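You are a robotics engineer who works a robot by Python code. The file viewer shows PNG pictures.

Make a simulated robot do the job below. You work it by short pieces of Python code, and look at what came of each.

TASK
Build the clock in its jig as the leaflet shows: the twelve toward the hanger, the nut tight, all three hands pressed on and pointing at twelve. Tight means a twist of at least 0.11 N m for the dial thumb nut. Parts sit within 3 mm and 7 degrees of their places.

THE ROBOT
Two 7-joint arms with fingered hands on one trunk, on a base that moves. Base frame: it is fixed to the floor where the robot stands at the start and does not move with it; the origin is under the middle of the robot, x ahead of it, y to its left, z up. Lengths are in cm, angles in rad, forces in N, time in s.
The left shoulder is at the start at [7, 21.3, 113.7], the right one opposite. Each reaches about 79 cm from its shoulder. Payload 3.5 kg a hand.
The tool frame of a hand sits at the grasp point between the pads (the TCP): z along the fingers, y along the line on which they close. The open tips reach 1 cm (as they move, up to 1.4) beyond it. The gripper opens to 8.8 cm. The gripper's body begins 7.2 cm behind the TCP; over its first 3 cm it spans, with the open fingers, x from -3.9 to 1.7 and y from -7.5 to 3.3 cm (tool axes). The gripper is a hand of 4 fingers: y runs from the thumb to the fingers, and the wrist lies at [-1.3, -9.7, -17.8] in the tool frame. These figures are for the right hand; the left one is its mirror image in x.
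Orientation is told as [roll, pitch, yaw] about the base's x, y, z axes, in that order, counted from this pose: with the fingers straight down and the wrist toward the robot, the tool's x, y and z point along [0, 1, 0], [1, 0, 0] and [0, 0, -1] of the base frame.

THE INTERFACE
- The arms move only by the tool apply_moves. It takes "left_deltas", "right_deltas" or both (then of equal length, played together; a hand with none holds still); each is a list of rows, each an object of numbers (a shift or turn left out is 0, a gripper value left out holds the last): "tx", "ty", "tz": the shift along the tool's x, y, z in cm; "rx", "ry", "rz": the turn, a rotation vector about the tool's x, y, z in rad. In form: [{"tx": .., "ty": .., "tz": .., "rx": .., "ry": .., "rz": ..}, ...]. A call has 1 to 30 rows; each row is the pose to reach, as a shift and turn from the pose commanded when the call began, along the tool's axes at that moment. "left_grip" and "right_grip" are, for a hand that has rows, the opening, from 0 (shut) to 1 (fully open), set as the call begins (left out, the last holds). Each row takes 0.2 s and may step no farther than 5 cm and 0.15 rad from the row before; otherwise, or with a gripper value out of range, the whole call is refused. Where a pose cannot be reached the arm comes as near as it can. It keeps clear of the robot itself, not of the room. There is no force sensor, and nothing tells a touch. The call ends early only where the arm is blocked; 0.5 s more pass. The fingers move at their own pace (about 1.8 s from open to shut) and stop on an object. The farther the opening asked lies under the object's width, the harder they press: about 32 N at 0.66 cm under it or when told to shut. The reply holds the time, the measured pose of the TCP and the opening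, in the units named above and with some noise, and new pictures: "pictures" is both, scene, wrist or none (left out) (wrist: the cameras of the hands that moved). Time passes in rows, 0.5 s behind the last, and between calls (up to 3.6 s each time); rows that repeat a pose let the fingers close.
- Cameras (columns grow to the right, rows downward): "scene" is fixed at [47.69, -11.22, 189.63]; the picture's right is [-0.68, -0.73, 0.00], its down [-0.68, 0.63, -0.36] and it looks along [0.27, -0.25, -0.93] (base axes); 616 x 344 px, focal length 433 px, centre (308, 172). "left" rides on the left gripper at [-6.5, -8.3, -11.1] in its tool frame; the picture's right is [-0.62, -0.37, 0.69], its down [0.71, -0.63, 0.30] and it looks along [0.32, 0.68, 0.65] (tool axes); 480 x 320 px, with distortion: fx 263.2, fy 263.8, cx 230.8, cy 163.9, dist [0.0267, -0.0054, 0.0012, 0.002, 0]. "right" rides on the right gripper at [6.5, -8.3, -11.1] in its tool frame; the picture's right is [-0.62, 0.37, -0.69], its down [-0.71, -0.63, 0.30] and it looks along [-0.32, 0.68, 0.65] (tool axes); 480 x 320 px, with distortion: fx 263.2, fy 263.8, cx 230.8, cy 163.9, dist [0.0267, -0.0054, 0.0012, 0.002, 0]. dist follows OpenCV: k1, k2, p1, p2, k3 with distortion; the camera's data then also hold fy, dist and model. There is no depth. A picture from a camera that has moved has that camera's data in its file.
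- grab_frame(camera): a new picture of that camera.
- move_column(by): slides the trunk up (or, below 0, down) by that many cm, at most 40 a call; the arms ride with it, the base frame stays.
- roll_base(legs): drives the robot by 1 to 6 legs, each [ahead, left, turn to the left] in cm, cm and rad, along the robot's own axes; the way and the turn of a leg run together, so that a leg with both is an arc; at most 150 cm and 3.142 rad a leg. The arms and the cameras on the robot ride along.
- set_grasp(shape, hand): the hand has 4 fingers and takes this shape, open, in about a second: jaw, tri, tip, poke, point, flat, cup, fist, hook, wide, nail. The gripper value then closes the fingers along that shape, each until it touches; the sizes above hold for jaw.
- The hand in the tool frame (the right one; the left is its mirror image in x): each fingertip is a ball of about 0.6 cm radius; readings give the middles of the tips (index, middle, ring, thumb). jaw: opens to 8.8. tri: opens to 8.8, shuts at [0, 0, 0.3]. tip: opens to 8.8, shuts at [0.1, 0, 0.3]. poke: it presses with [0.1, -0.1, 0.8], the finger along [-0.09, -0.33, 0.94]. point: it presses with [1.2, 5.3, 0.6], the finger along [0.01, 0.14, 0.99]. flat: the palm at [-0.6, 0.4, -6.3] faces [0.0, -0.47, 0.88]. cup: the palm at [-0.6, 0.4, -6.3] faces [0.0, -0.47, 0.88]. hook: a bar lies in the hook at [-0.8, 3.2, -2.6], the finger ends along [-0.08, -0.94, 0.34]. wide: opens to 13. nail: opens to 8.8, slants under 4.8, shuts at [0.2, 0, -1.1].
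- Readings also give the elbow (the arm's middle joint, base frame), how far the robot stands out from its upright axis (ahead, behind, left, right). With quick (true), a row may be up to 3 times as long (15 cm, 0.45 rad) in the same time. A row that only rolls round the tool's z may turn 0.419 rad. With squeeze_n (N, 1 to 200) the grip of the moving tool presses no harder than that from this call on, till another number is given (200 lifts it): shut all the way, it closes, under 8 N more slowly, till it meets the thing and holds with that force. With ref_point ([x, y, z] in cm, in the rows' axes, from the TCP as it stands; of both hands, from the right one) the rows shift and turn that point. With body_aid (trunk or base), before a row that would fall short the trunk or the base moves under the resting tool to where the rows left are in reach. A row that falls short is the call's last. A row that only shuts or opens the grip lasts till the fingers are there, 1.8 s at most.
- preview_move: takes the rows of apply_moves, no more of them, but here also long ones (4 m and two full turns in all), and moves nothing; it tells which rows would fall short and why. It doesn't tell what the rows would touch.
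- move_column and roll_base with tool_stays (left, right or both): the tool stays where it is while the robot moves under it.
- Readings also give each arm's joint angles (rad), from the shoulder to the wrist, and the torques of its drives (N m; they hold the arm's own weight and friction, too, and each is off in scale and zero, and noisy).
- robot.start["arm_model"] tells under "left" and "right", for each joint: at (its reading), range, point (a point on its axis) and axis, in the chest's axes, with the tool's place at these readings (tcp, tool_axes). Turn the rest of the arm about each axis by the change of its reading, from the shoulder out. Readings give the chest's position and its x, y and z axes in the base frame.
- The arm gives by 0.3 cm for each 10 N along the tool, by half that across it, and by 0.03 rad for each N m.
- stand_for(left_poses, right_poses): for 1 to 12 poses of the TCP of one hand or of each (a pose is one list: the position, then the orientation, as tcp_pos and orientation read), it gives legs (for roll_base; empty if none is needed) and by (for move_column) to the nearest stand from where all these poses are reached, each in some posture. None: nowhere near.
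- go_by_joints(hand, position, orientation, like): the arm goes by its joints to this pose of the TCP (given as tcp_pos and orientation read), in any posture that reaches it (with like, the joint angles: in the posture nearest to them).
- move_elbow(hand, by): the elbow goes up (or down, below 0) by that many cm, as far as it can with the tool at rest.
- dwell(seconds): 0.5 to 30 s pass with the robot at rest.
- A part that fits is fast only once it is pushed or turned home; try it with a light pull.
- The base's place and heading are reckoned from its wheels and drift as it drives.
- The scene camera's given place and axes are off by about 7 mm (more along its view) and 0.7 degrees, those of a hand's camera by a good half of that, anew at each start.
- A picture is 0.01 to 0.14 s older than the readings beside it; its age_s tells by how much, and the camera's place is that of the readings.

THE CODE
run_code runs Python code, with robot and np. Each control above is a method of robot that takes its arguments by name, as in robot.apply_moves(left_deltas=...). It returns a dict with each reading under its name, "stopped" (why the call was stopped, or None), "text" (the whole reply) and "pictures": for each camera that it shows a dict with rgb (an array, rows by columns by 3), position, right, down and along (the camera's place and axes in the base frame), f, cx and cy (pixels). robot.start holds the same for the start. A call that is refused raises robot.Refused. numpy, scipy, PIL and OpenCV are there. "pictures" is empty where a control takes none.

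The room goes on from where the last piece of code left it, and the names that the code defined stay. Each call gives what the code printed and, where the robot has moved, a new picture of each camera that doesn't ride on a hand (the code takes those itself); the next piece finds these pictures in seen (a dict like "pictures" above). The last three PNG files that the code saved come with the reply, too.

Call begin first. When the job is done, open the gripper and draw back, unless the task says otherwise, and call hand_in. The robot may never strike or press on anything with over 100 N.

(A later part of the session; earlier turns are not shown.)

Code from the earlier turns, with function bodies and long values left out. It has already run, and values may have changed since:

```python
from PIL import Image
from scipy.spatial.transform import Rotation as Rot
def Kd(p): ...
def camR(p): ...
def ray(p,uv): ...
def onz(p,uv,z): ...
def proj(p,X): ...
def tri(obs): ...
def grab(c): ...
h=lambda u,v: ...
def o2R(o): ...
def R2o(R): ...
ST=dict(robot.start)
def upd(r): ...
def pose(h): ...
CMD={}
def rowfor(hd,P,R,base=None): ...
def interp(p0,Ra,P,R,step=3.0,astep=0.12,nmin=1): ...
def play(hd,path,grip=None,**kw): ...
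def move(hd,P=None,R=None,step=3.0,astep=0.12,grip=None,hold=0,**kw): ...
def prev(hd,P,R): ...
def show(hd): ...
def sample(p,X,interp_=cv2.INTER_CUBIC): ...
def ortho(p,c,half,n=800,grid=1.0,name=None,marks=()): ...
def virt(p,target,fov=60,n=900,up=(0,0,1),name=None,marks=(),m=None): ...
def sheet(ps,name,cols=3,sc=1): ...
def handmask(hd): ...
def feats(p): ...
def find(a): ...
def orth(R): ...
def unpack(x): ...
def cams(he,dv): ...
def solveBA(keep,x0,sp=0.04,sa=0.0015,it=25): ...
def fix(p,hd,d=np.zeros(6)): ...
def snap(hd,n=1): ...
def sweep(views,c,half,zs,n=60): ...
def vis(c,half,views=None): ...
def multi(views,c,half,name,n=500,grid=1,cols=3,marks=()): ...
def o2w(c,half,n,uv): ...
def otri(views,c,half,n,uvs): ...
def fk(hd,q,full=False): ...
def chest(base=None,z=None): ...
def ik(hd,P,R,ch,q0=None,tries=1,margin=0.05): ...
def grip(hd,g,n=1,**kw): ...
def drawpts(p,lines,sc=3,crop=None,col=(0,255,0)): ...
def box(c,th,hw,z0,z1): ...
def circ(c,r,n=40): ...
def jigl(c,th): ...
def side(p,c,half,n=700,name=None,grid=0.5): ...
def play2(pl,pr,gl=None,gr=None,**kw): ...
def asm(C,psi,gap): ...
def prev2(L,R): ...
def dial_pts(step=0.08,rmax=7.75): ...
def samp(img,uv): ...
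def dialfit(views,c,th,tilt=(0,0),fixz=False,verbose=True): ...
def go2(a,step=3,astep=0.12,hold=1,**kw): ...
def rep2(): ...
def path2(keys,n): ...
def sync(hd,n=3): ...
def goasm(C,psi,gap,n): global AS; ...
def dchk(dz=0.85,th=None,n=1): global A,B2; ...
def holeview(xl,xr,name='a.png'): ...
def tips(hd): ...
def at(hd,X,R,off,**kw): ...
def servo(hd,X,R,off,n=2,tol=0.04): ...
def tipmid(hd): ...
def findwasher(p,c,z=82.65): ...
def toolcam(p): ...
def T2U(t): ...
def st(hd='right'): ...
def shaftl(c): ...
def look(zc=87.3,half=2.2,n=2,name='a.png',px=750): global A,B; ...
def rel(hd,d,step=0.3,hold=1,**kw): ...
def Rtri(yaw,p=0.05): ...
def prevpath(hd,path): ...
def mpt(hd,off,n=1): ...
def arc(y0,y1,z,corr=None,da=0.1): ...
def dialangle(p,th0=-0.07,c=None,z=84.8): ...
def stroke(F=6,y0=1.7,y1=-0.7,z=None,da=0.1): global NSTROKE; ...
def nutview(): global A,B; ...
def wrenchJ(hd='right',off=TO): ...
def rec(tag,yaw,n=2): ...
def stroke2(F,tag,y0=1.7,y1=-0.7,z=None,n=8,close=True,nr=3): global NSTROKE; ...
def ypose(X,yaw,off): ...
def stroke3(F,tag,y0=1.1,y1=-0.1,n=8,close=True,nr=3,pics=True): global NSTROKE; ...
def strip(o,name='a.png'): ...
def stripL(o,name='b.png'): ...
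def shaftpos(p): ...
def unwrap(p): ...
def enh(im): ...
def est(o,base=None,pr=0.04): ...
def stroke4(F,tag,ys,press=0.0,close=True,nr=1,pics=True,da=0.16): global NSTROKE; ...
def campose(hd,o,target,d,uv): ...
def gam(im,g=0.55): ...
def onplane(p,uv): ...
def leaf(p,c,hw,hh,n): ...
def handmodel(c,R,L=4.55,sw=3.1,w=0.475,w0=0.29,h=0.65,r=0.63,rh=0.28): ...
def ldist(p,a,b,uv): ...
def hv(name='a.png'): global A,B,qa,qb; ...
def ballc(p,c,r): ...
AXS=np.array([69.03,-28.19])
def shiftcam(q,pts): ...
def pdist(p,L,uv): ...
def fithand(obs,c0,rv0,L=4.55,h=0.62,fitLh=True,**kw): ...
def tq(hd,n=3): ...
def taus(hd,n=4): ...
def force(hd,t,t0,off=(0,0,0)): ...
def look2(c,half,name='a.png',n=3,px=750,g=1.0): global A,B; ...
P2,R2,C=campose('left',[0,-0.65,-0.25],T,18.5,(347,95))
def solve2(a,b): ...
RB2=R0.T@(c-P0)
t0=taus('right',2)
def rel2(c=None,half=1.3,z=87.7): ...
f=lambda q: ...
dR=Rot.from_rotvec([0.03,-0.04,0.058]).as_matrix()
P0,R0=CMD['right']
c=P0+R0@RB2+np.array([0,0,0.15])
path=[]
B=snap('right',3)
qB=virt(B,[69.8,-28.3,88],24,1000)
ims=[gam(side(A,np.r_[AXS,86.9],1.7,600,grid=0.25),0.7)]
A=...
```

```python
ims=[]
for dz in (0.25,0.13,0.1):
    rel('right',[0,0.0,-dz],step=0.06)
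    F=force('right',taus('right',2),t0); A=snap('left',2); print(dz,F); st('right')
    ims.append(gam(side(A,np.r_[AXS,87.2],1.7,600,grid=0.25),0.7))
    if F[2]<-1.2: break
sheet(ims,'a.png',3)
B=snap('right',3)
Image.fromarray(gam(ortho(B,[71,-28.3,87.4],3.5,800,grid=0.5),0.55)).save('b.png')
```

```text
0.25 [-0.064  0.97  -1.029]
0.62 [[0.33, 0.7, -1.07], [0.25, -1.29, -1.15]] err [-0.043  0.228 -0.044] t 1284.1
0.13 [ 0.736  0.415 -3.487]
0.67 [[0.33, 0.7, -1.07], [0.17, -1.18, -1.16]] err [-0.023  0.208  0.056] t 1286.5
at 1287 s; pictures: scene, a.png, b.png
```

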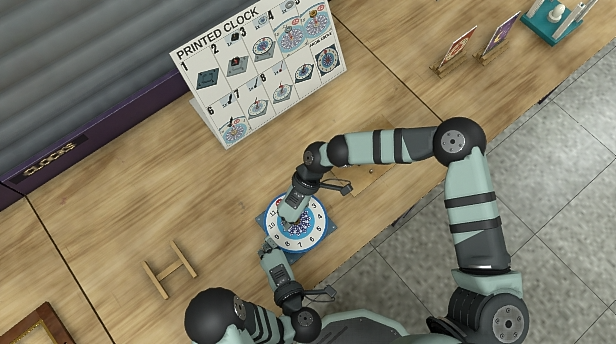

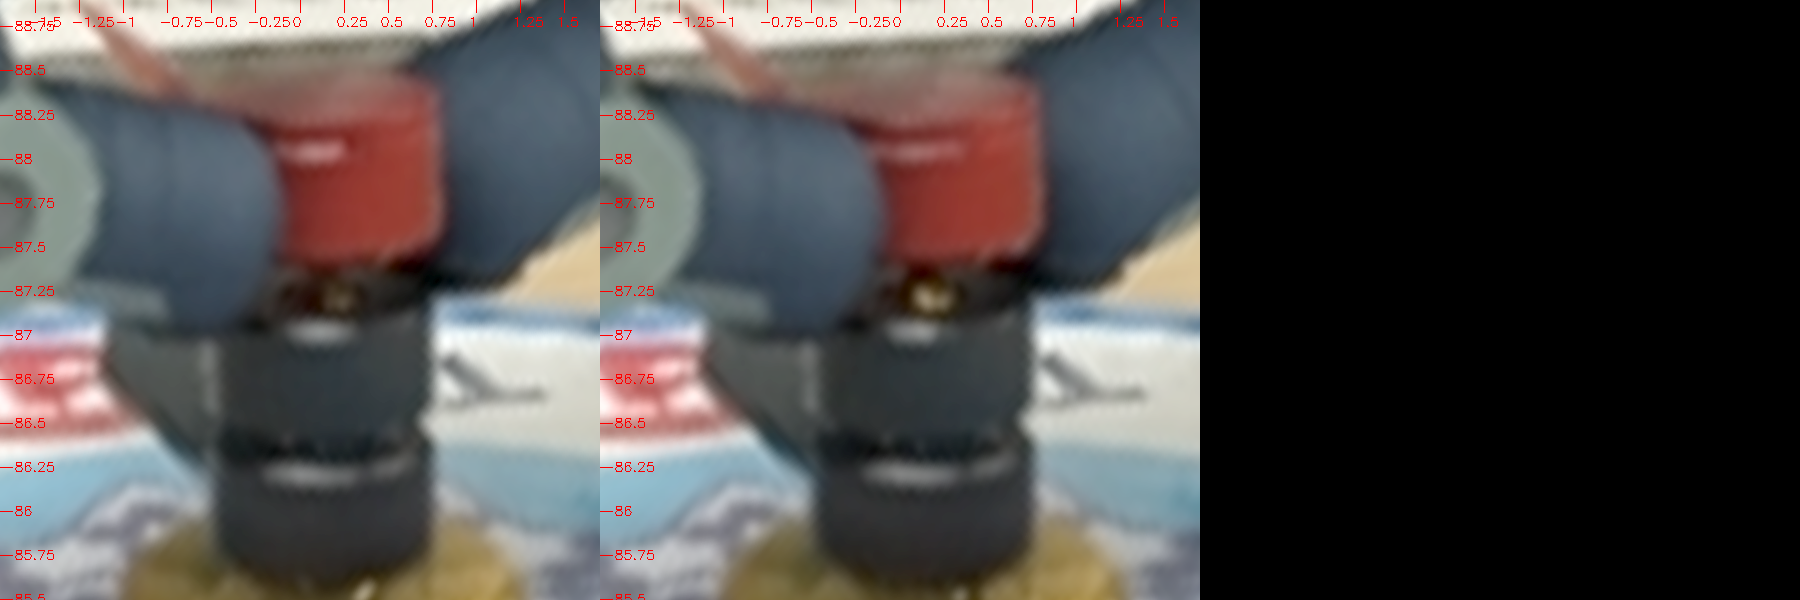

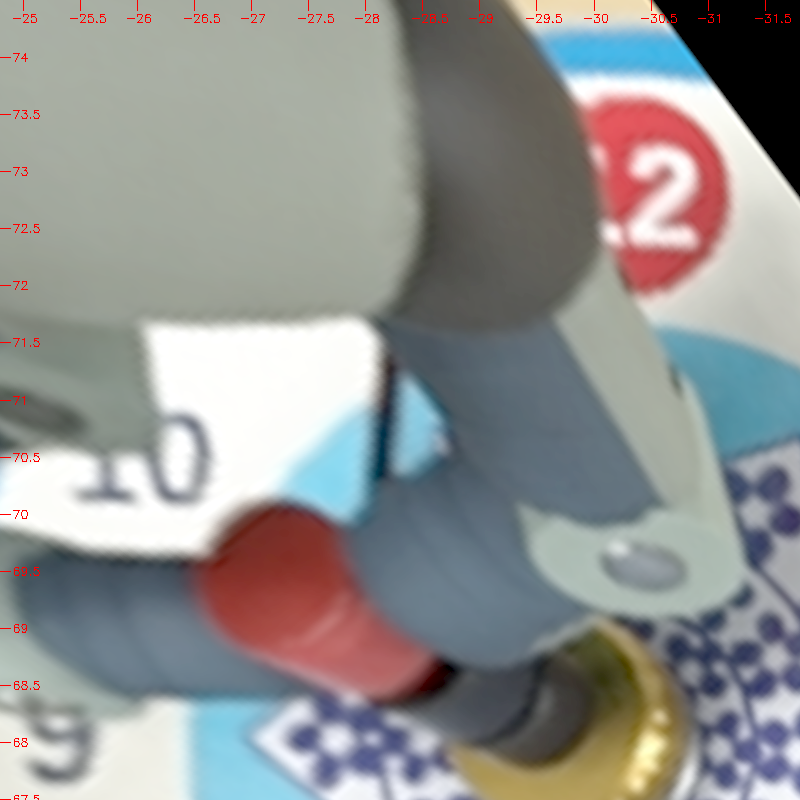

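```python
dR=Rot.from_rotvec([0,0,0.025]).as_matrix()
P0,R0=CMD['right']; c=P0+R0@RB2
move('right',c+dR@(P0-c)+[0,0,0.14],dR@R0,step=0.05,hold=1)
grip('right',1.3/8.8,n=4); st('right')
A=snap('left',2); im1=gam(side(A,np.r_[AXS,87.2],2.2,700,grid=0.25),0.7)
grip('right',2.6/8.8,n=4); st('right')
rel('right',[0,0,0.6],step=0.15,hold=0)
rel('right',[0,0,3.4],step=0.7)
move('right',[76,-25.5,97],[0,0,1.53],step=2,hold=1)
A=snap('left',3); B=snap('right',3)
print(dialangle(B,-0.03,AXS))
ortho(B,[71.5,-28.3,87.35],6,900,name='a.png');
sheet([im1,gam(side(A,np.r_[AXS,87.2],2.2,700,grid=0.25),0.7)],'b.png',2)
```

```text
1.44 [[0.18, 1.18, -1.14], [0.12, -1.33, -1.19]] err [ 0.114  0.108 -0.094] t 1289.5
2.64 [[0.02, 1.92, -1.16], [0.18, -2.03, -1.04]] err [ 0.104  0.128 -0.094] t 1291.4
(np.float64(20.383502960205078), array([ 68.956, -28.314,  -0.028]))
at 1297 s; pictures: scene, a.png, b.png
```

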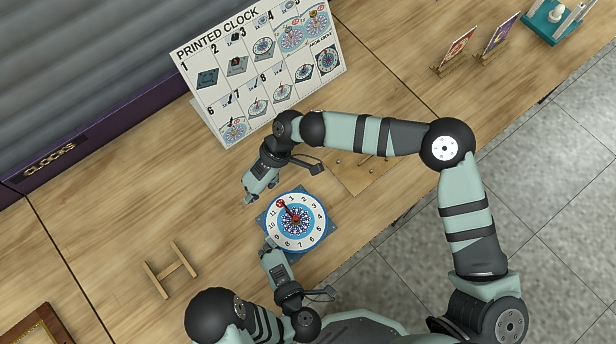

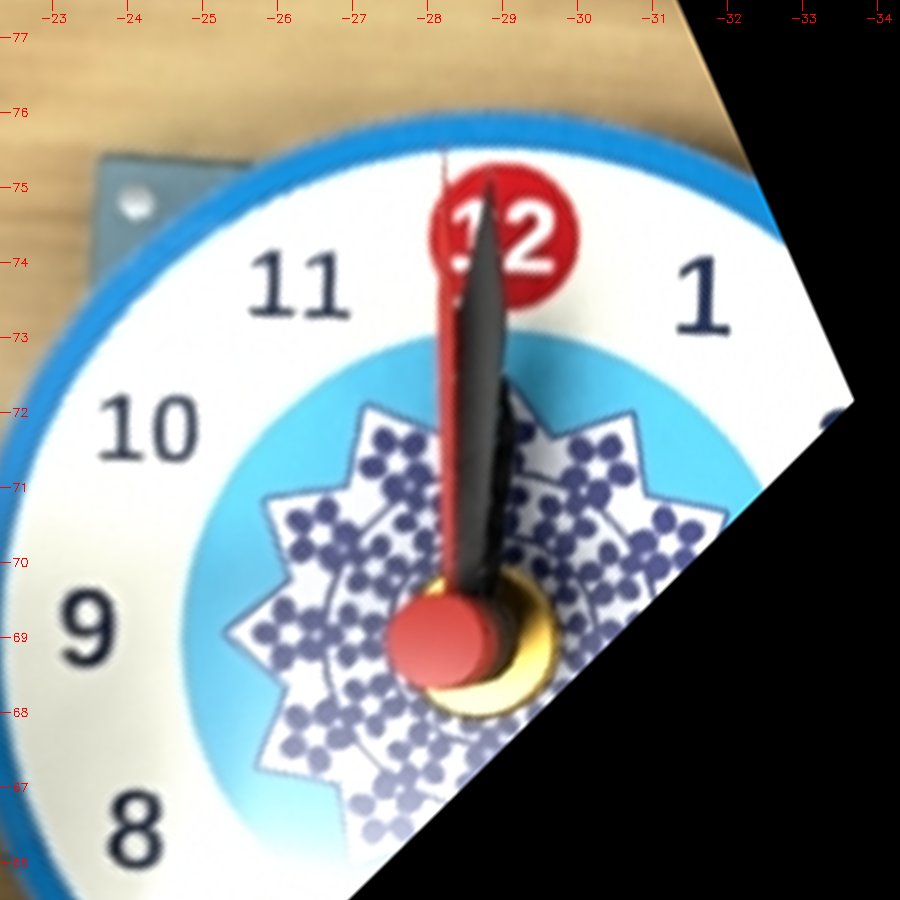

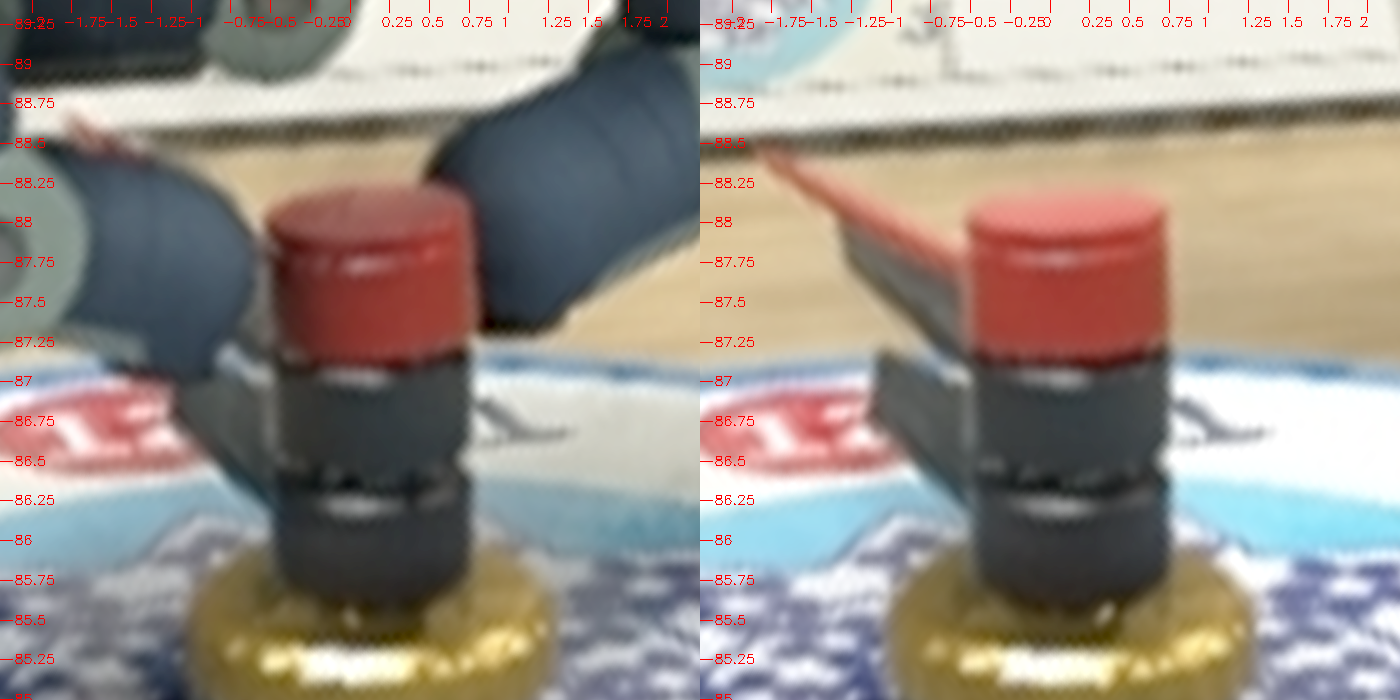

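```python
Rn=o2R([0,0,1.53]); IO=np.array(ST['right_fingertips'][0]); print(IO)
at('right',[75.3,-27.0,90],Rn,IO,step=1.5,hold=1)
at('right',[75.3,-27.0,87.4],Rn,IO,step=0.4,hold=1)
print(mpt('right',IO,3))
A=snap('left',3); B=snap('right',3)
Image.fromarray(gam(side(A,[75.3,-28.3,87.2],2.5,800,grid=0.25),0.8)).save('a.png')
ortho(B,[72.5,-28.3,87.3],4.5,800,name='b.png',grid=0.5);
```

```text
[ 0.02  1.92 -1.16]
[ 75.406 -26.915  87.287]
at 1302 s; pictures: scene, a.png, b.png
```

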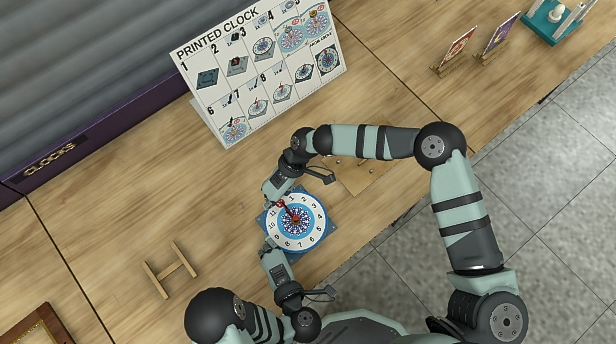

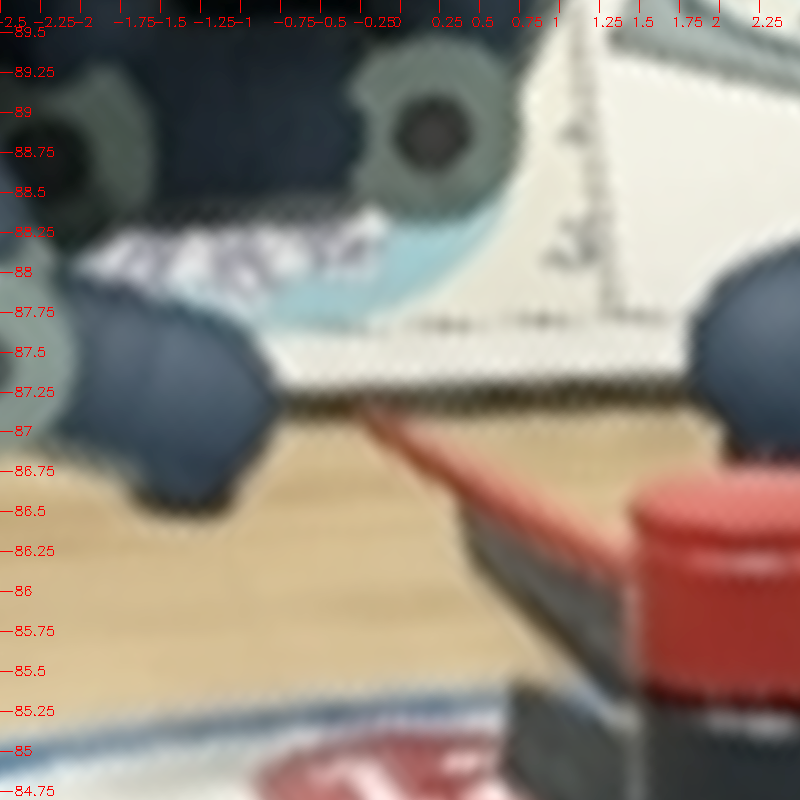

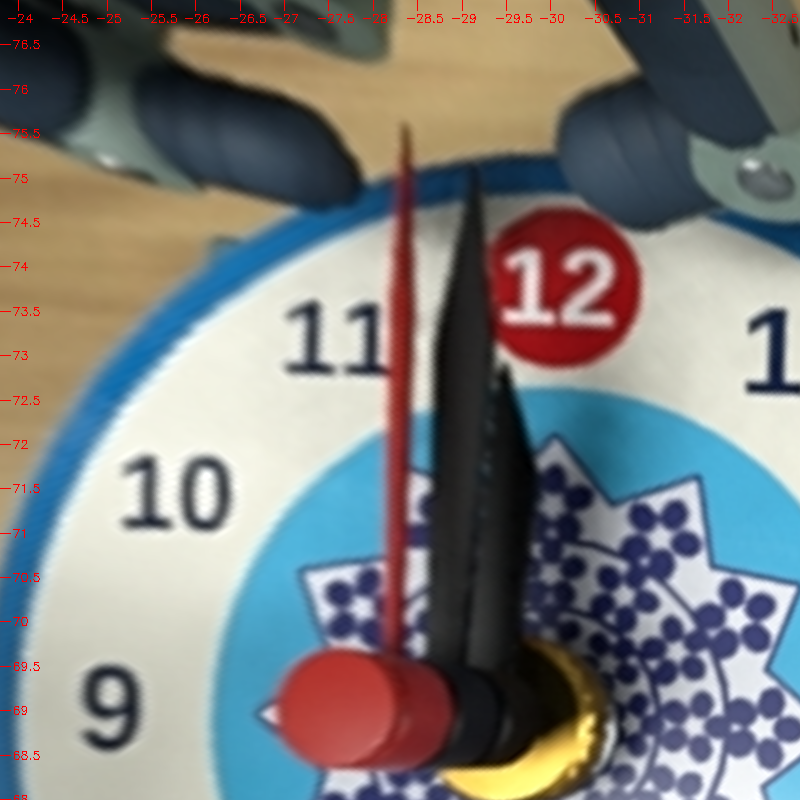

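```python
ims=[gam(side(A,[75.3,-28.3,87.2],1.5,450,grid=0.25),0.8)]; ims2=[ortho(B,[74,-28.6,87.2],2.5,450,grid=0.5)]
for dy in (0.45,0.15,0.12):
    rel('right',[0,-dy,0],step=0.04)
    A=snap('left',2);B=snap('right',2); print(mpt('right',IO,1))
    ims.append(gam(side(A,[75.3,-28.3,87.2],1.5,450,grid=0.25),0.8)); ims2.append(ortho(B,[74,-28.6,87.2],2.5,450,grid=0.5))
sheet(ims+ims2,'a.png',4)
```

```text
[ 75.346 -27.435  87.16 ]
[ 75.386 -27.525  87.22 ]
[ 75.416 -27.635  87.24 ]
at 1310 s; pictures: scene, a.png
```

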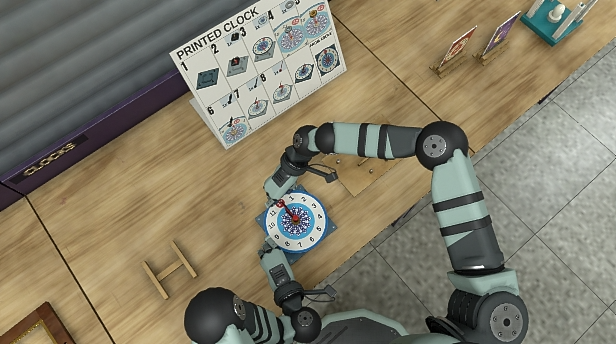

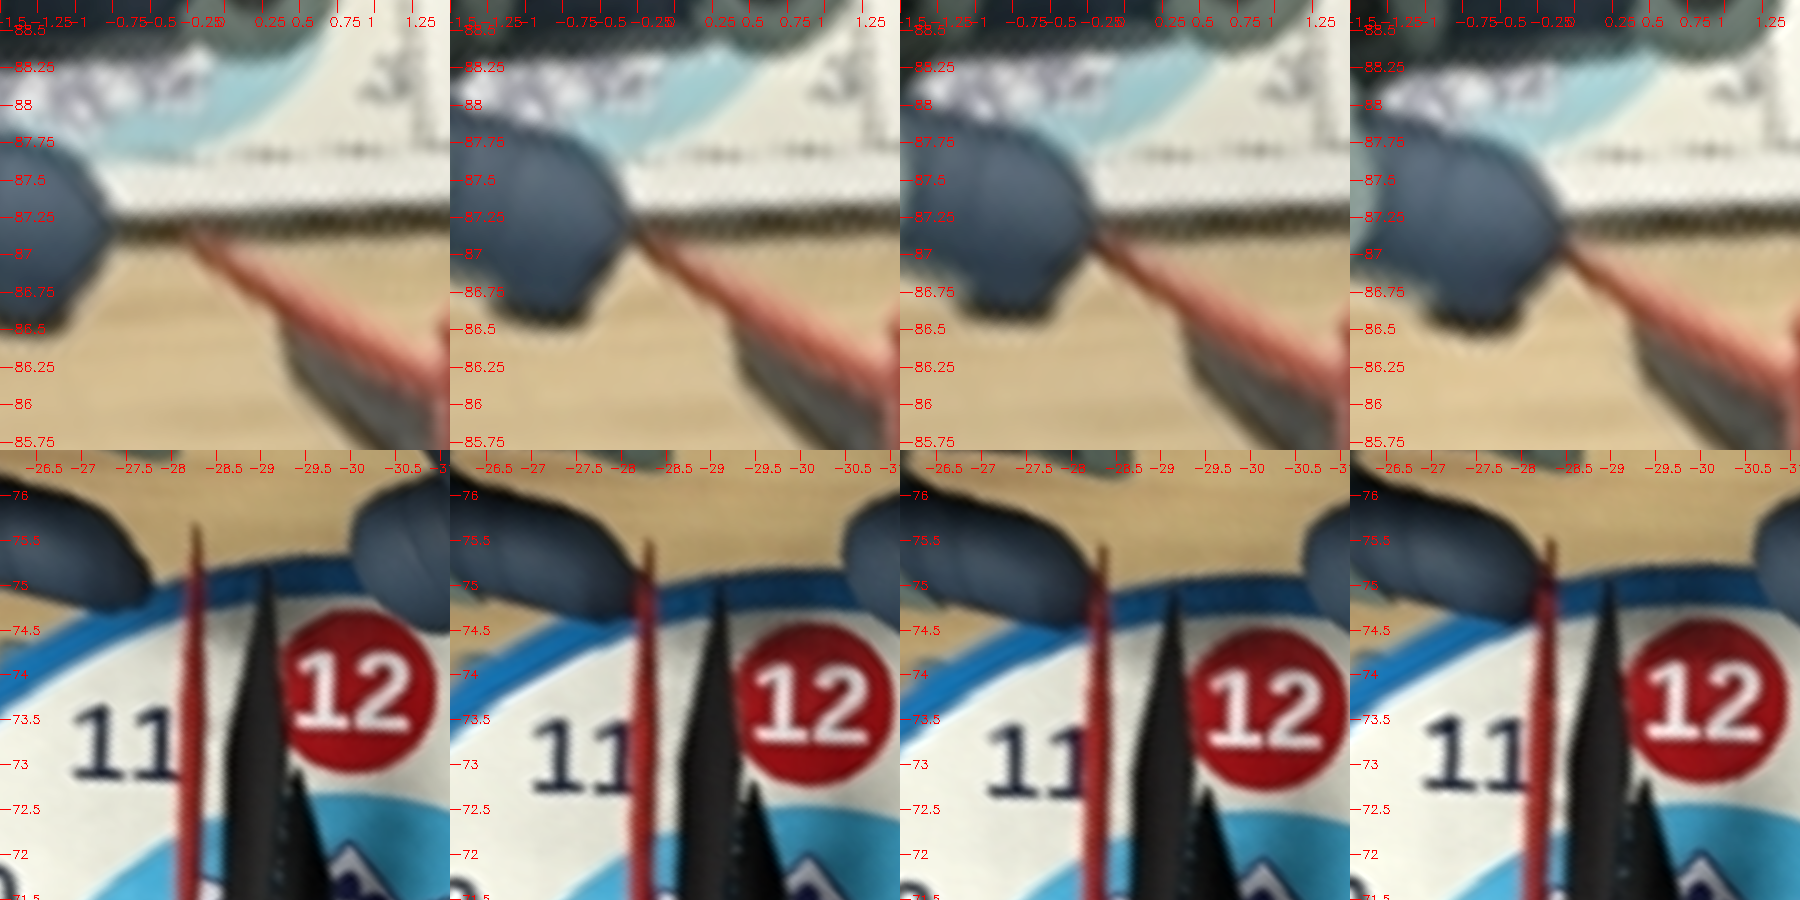

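```python
rel('right',[0,-0.2,0],step=0.03)
B=snap('right',2); im1=ortho(B,[74,-28.6,87.2],2.5,450,grid=0.5)
rel('right',[0,0.6,0],step=0.1,hold=0)
rel('right',[0,0,4],step=0.6,hold=0)
move('right',[76,-25.5,97],[0,0,1.53],step=2,hold=1)
A=snap('left',3); B=snap('right',3)
print(dialangle(B,-0.03,AXS))
ortho(B,[71.5,-28.3,87.35],6,900,name='a.png');
Image.fromarray(im1).save('b.png')
```

```text
(np.float64(20.409181594848633), array([ 68.994, -28.376,  -0.029]))
at 1318 s; pictures: scene, a.png, b.png
```

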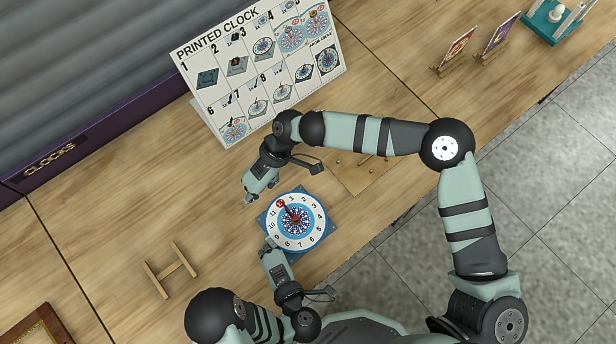

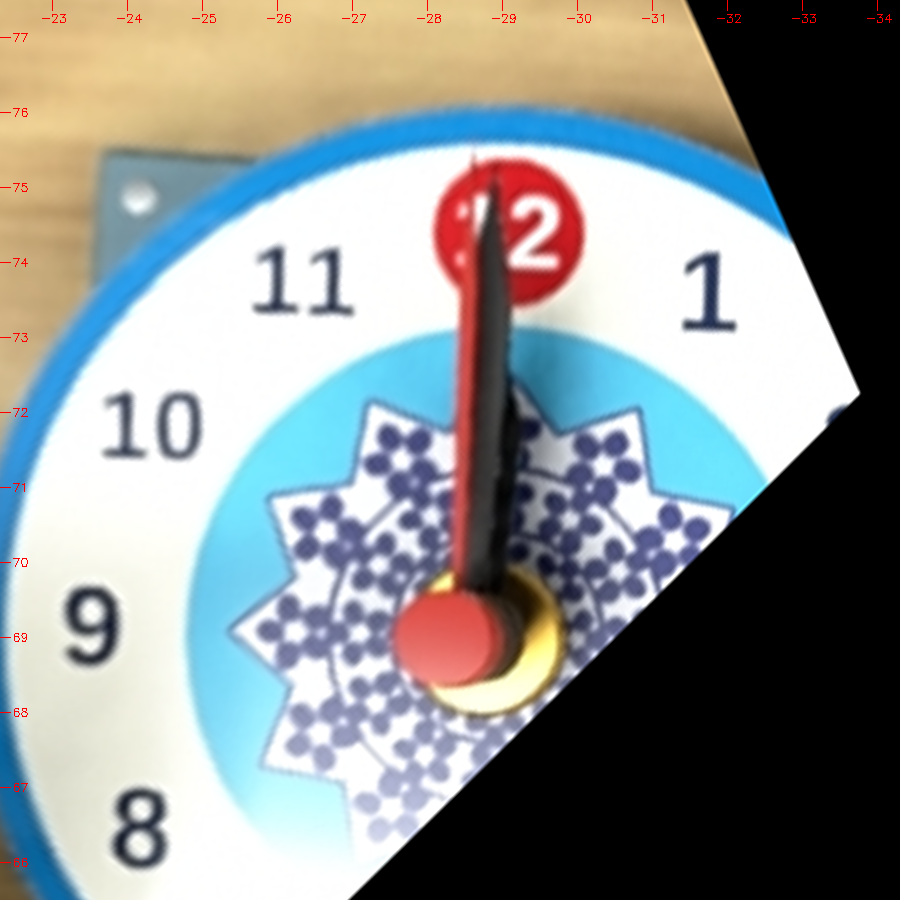

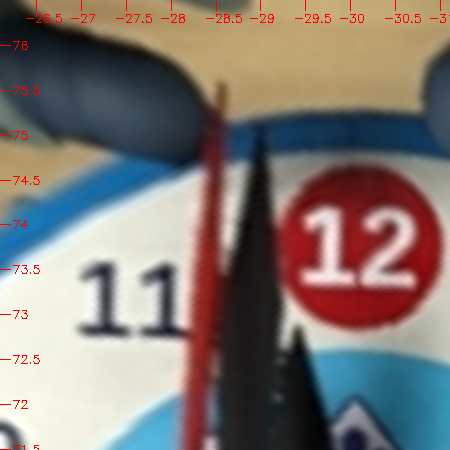

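```python
upd(robot.set_grasp(shape='poke',hand='right')); print(ST['right_fingertips'])
PO=np.array([0.1,-0.1,0.8]); AX1=np.array([68.98,-28.27])
at('right',np.r_[AX1,92],Rn,PO,step=2,hold=0)
at('right',np.r_[AX1,88.8],Rn,PO,step=0.5,hold=1)
print(mpt('right',PO,3), tips('right'))
look2(np.r_[AXS,88.4],2.0,g=0.7)
virt(A,[70,-28.3,89],34,1000,name='b.png',m=800);
```

```text
[[0.21, 0.53, 0.42], [-0.79, -0.14, -3.5], [-2.13, -0.68, -4.2], [0.94, 0.23, -3.17]]
[ 69.    -28.176  88.681] [[ 68.911 -28.023  89.21 ]
 [ 69.939 -28.396  93.439]
 [ 71.134 -28.824  94.097]
 [ 68.618 -28.362  92.873]]
left right dir [-0.36  -0.933]; right right dir [ 0.762 -0.648];
at 1325 s; pictures: scene, a.png, b.png
```

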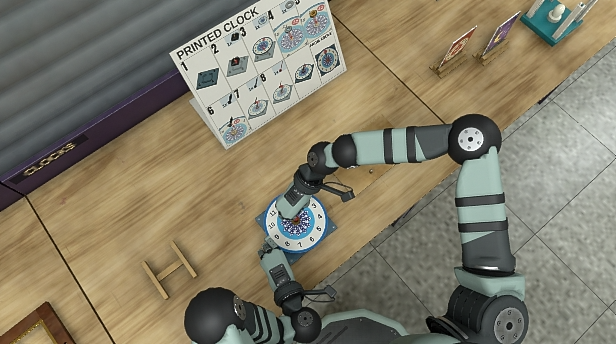

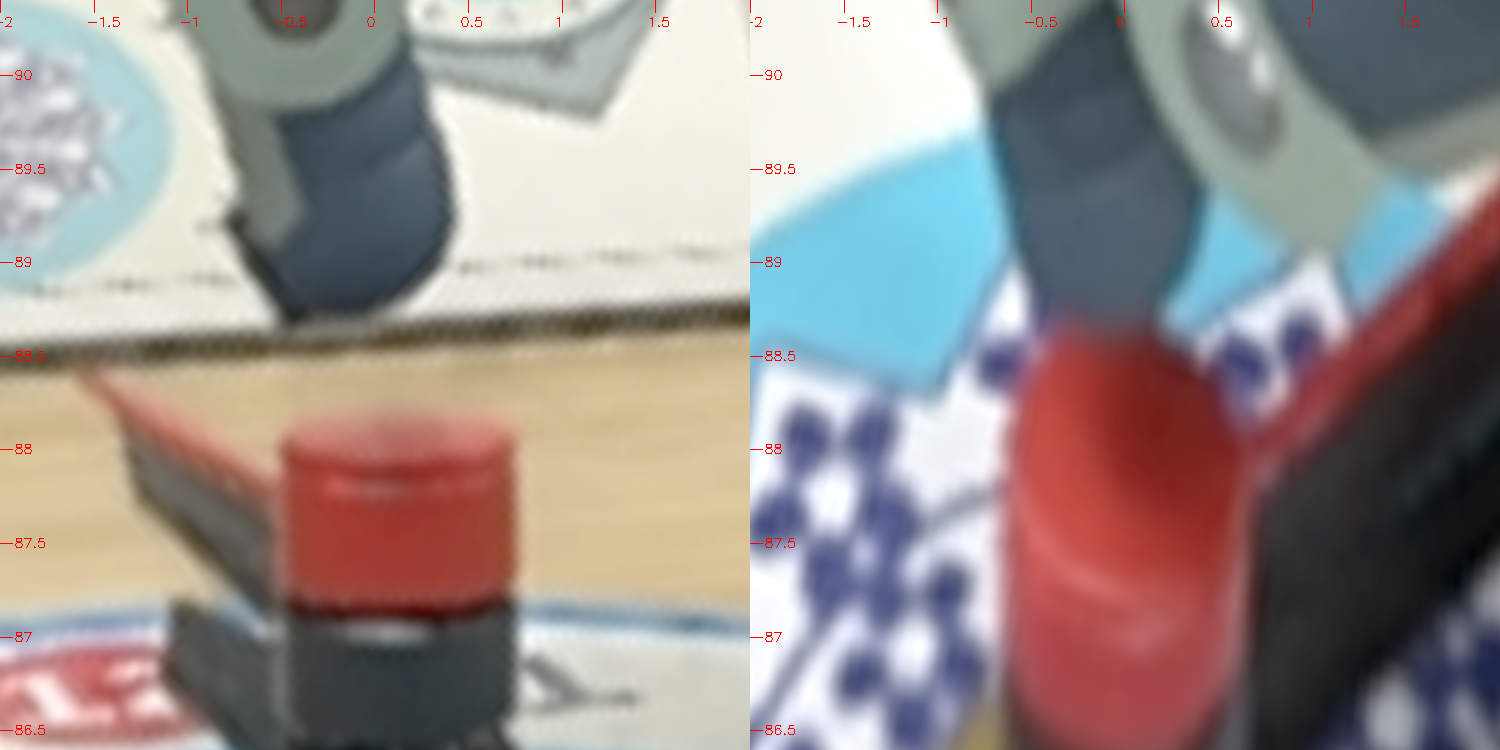

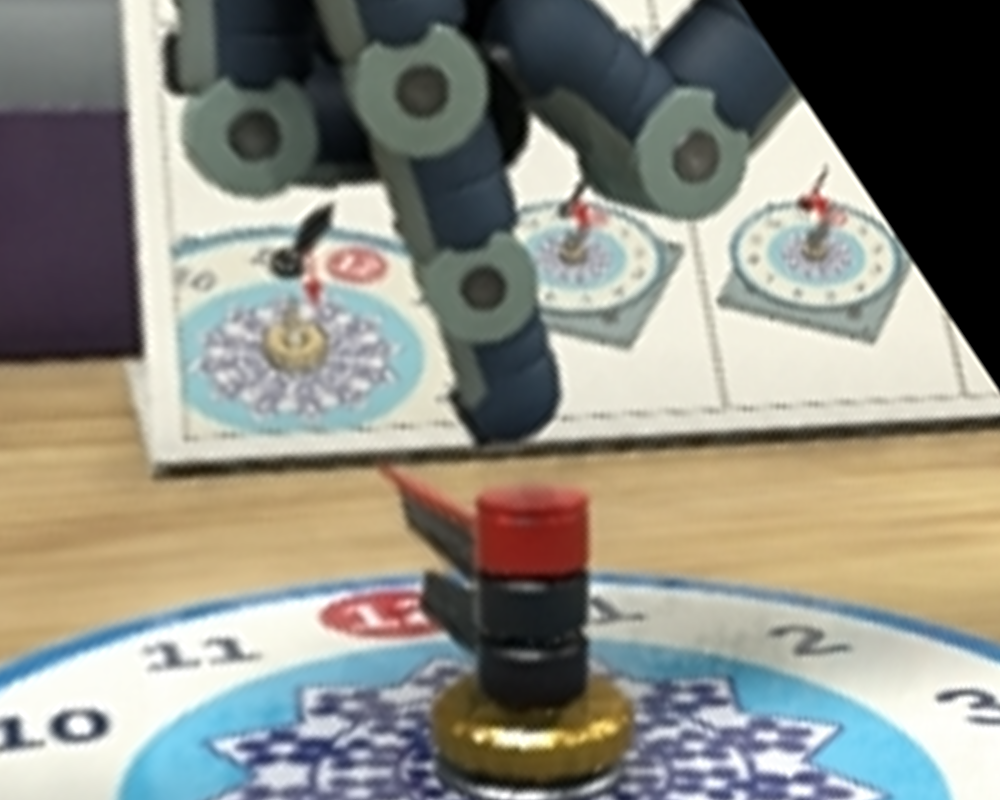

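```python
d=solve2(0.31,0.1); print(d)
BO=np.array(ST['right_fingertips'][0]); P0,R0=CMD['right']; cb=P0+R0@BO
Rp=Rot.from_rotvec([0.15,0,0]).as_matrix()@R0
at('right',cb+np.r_[d,0.1],Rp,BO,step=0.2,astep=0.04,hold=0)
rel('right',[0,0,-0.4],step=0.1)
look2(np.r_[AXS,88.2],1.7,g=0.7)
```

```text
[-0.114 -0.288]
left right dir [-0.36  -0.933]; right right dir [ 0.82  -0.572];
at 1329 s; pictures: scene, a.png
```

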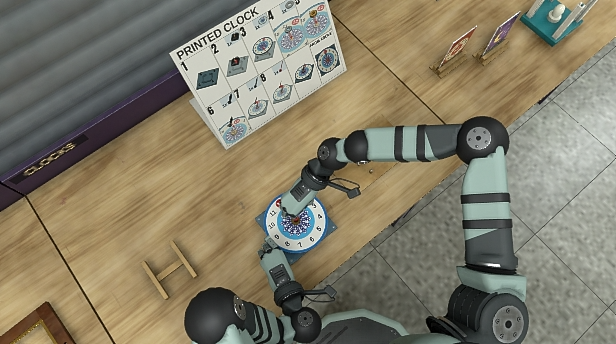

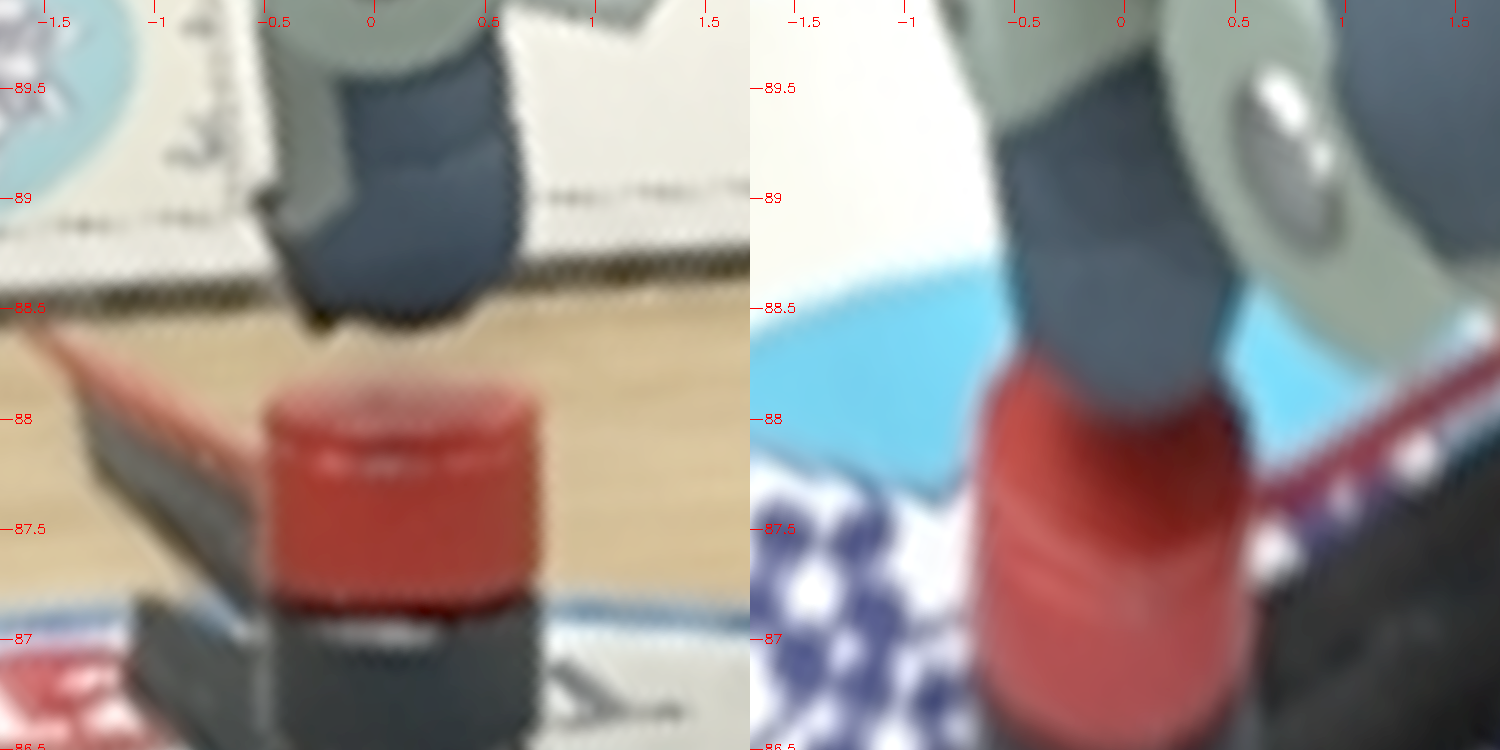

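```python
rel('right',np.r_[solve2(0.04,-0.06),-0.1],step=0.06)
t0=taus('right',3); ims=[]
for dz in (0.2,0.1,0.1,0.08,0.08,0.08,0.08,0.08):
    rel('right',[0,0.0,-dz],step=0.05)
    F=force('right',taus('right',2),t0); A=snap('left',2); print(dz,F)
    ims.append(gam(side(A,np.r_[AXS+[0,0.4],87.6],1.7,450,grid=0.25),0.7))
    if F[2]<-6.5: break
sheet(ims,'a.png',4)
```

```text
0.2 [ 0.676 -0.15  -2.26 ]
0.1 [ 0.753 -0.54  -3.531]
0.1 [ 0.809 -0.169 -4.529]
0.08 [ 1.584  0.457 -5.984]
0.08 [-0.988 -3.162 -5.696]
0.08 [-0.361 -2.157 -5.669]
0.08 [ 2.042 -1.332 -8.869]
at 1348 s; pictures: scene, a.png
```

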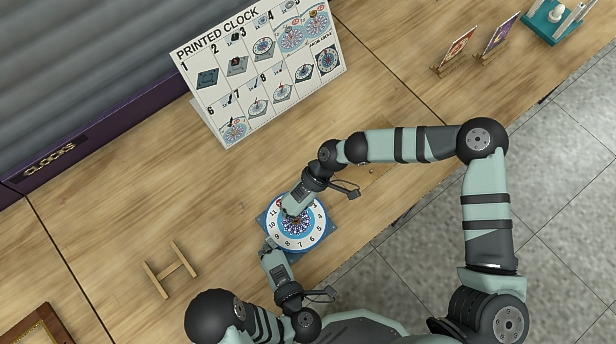

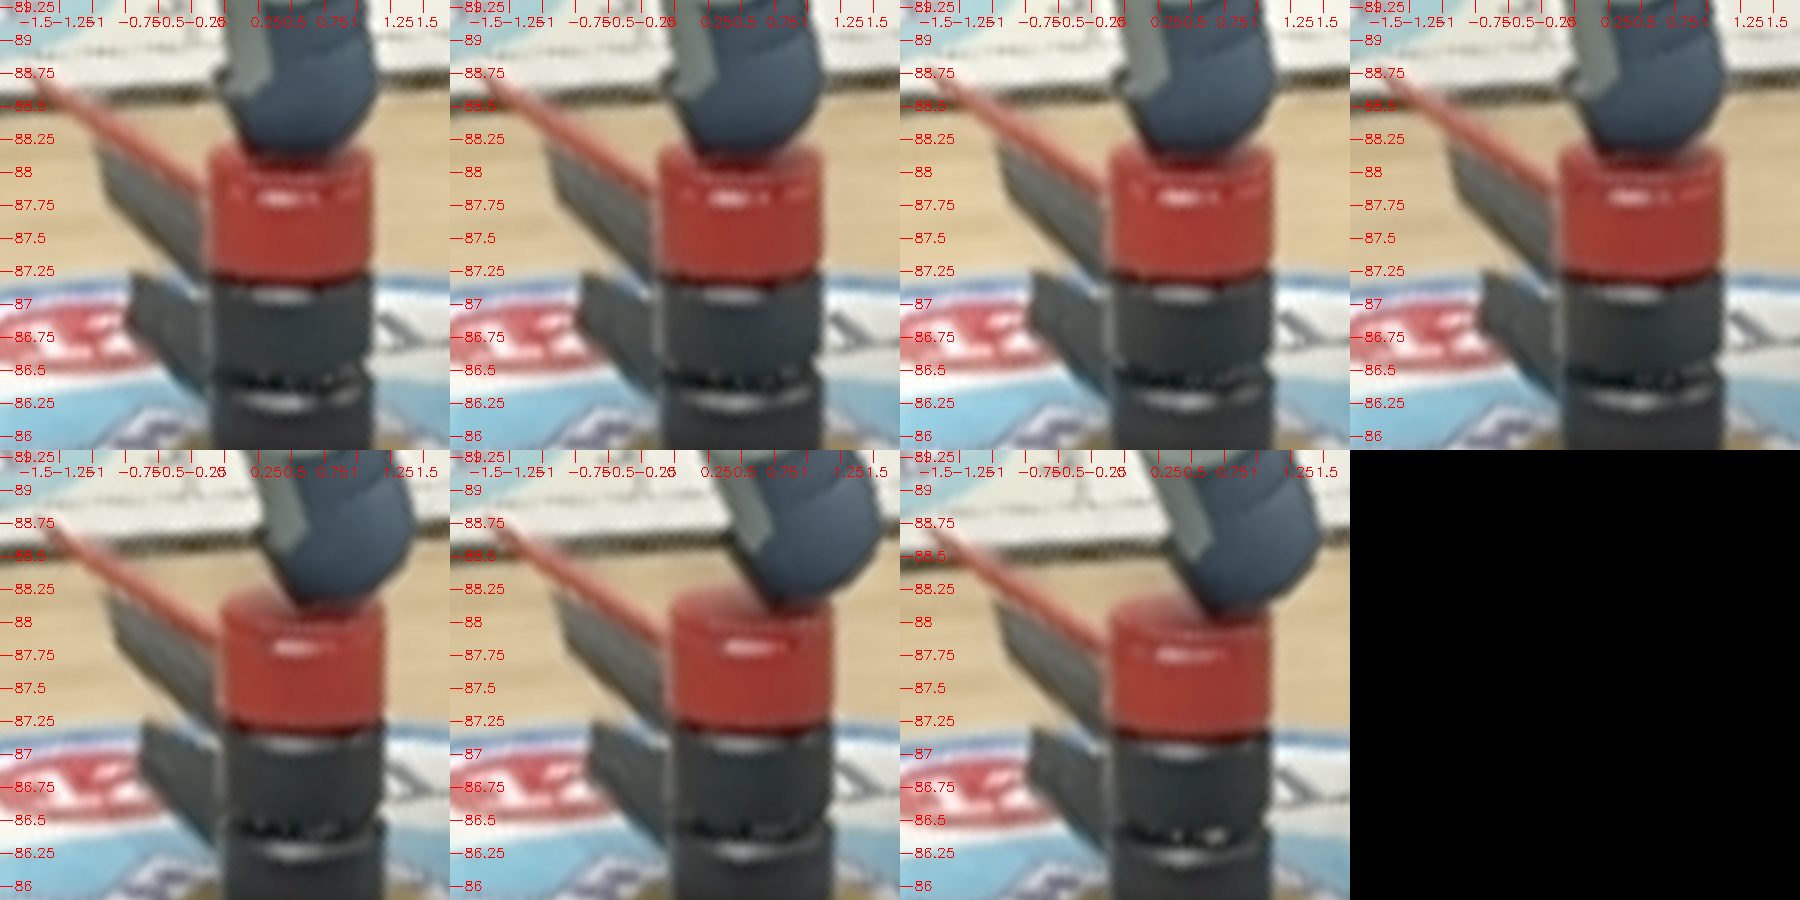

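```python
rel('right',[0,0,1.0],step=0.1,hold=0)
rel('right',[0,0,4],step=0.8,hold=0)
move('right',[76,-25.5,97],[0,0,1.53],step=2,hold=1)
A=snap('left',3); B=snap('right',3)
print(dialangle(B,-0.03,AXS))
ortho(B,[71.5,-28.3,87.35],6,900,name='a.png');
Image.fromarray(gam(side(A,np.r_[AXS,87.2],2.2,700,grid=0.25),0.7)).save('b.png')
```

```text
(np.float64(20.104938507080078), array([ 69.008, -28.374,  -0.03 ]))
at 1355 s; pictures: scene, a.png, b.png
```

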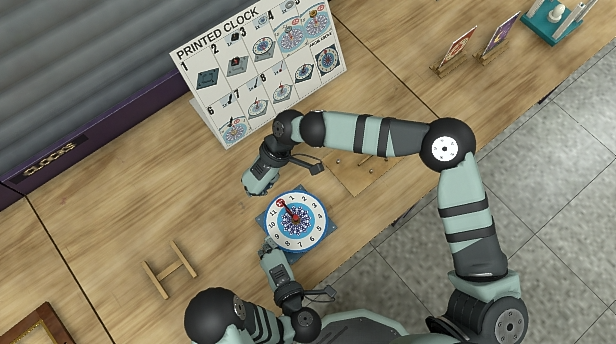

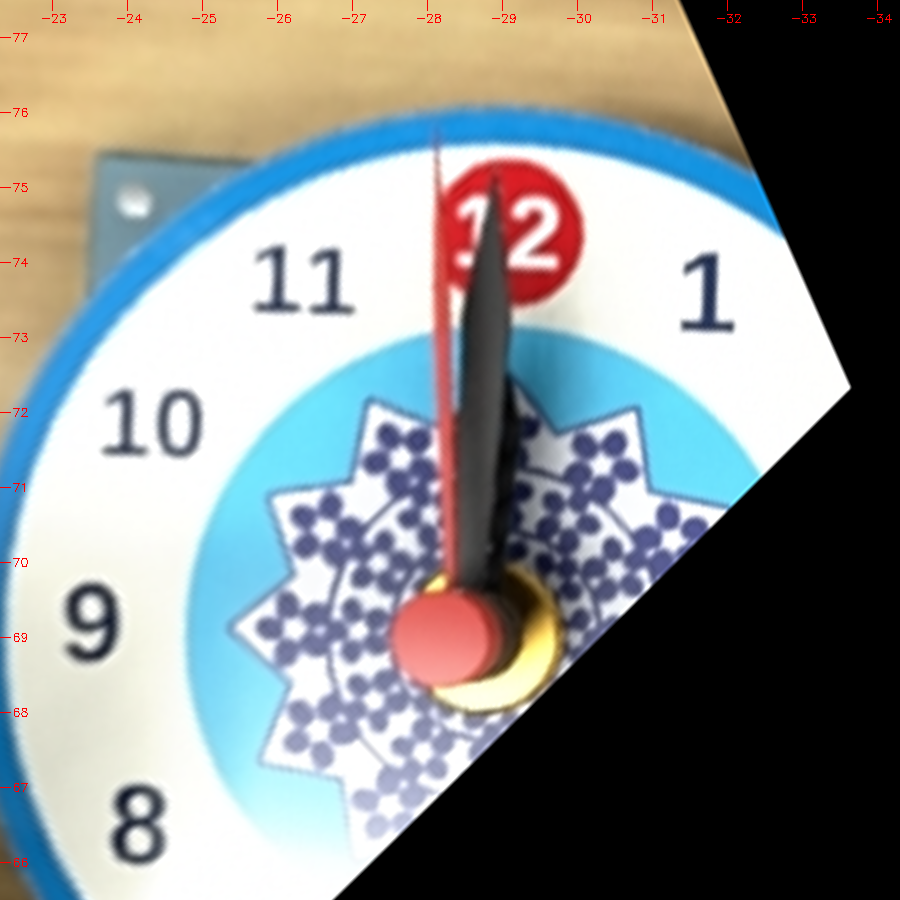

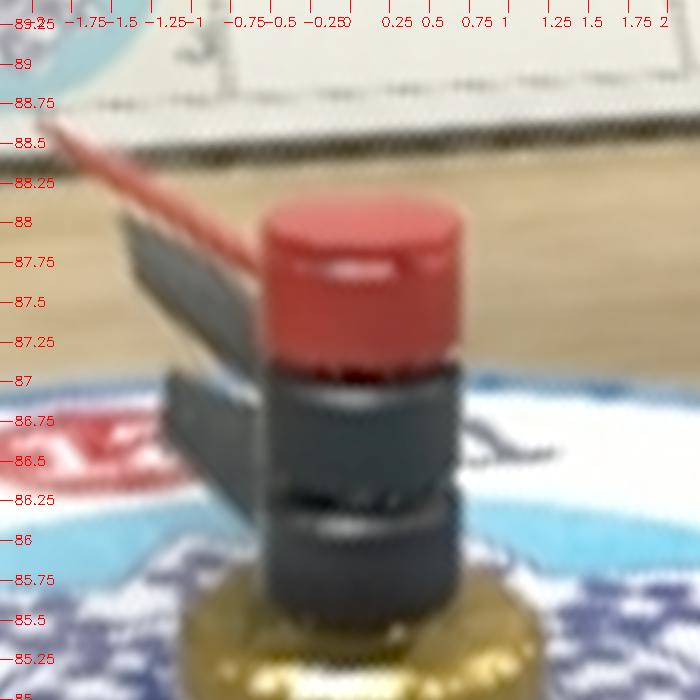

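```python
upd(robot.set_grasp(shape='nail',hand='right')); grip('right',2.6/8.8,n=6)
IO=np.array(ST['right_fingertips'][0]); print(IO)
at('right',[75.3,-26.9,90],Rn,IO,step=1.5,hold=1)
at('right',[75.3,-26.9,87.55],Rn,IO,step=0.4,hold=1)
print(mpt('right',IO,3))
A=snap('left',2); B=snap('right',2)
ims=[gam(side(A,[75.3,-28.3,87.2],1.5,450,grid=0.25),0.8)]; ims2=[ortho(B,[74,-28.6,87.35],2.5,450,grid=0.5)]
rel('right',[0,-0.3,0],step=0.05); t0=taus('right',3)
for dy in (0.0,0.17,0.12):
    if dy: rel('right',[0,-dy,0],step=0.04)
    F=force('right',taus('right',2),t0)
    A=snap('left',2);B=snap('right',2); print(mpt('right',IO,1),F,dialangle(B,-0.03,AXS)[1])
    ims.append(gam(side(A,[75.3,-28.3,87.2],1.5,450,grid=0.25),0.8)); ims2.append(ortho(B,[74,-28.6,87.35],2.5,450,grid=0.5))
    if F[1]<-1.5: break
sheet(ims+ims2,'a.png',len(ims))
```

```text
[ 0.19  1.94 -1.05]
[ 75.266 -26.776  87.408]
[ 75.256 -27.141  87.554] [-0.093 -0.243  0.104] [ 69.073 -28.202  -0.028]
[ 75.42  -27.17   87.422] [-0.039 -0.199 -0.05 ] [ 69.027 -28.311  -0.031]
[ 75.52  -27.22   87.362] [-0.185 -0.314  0.169] [ 68.981 -28.362  -0.03 ]
at 1376 s; pictures: scene, a.png
```

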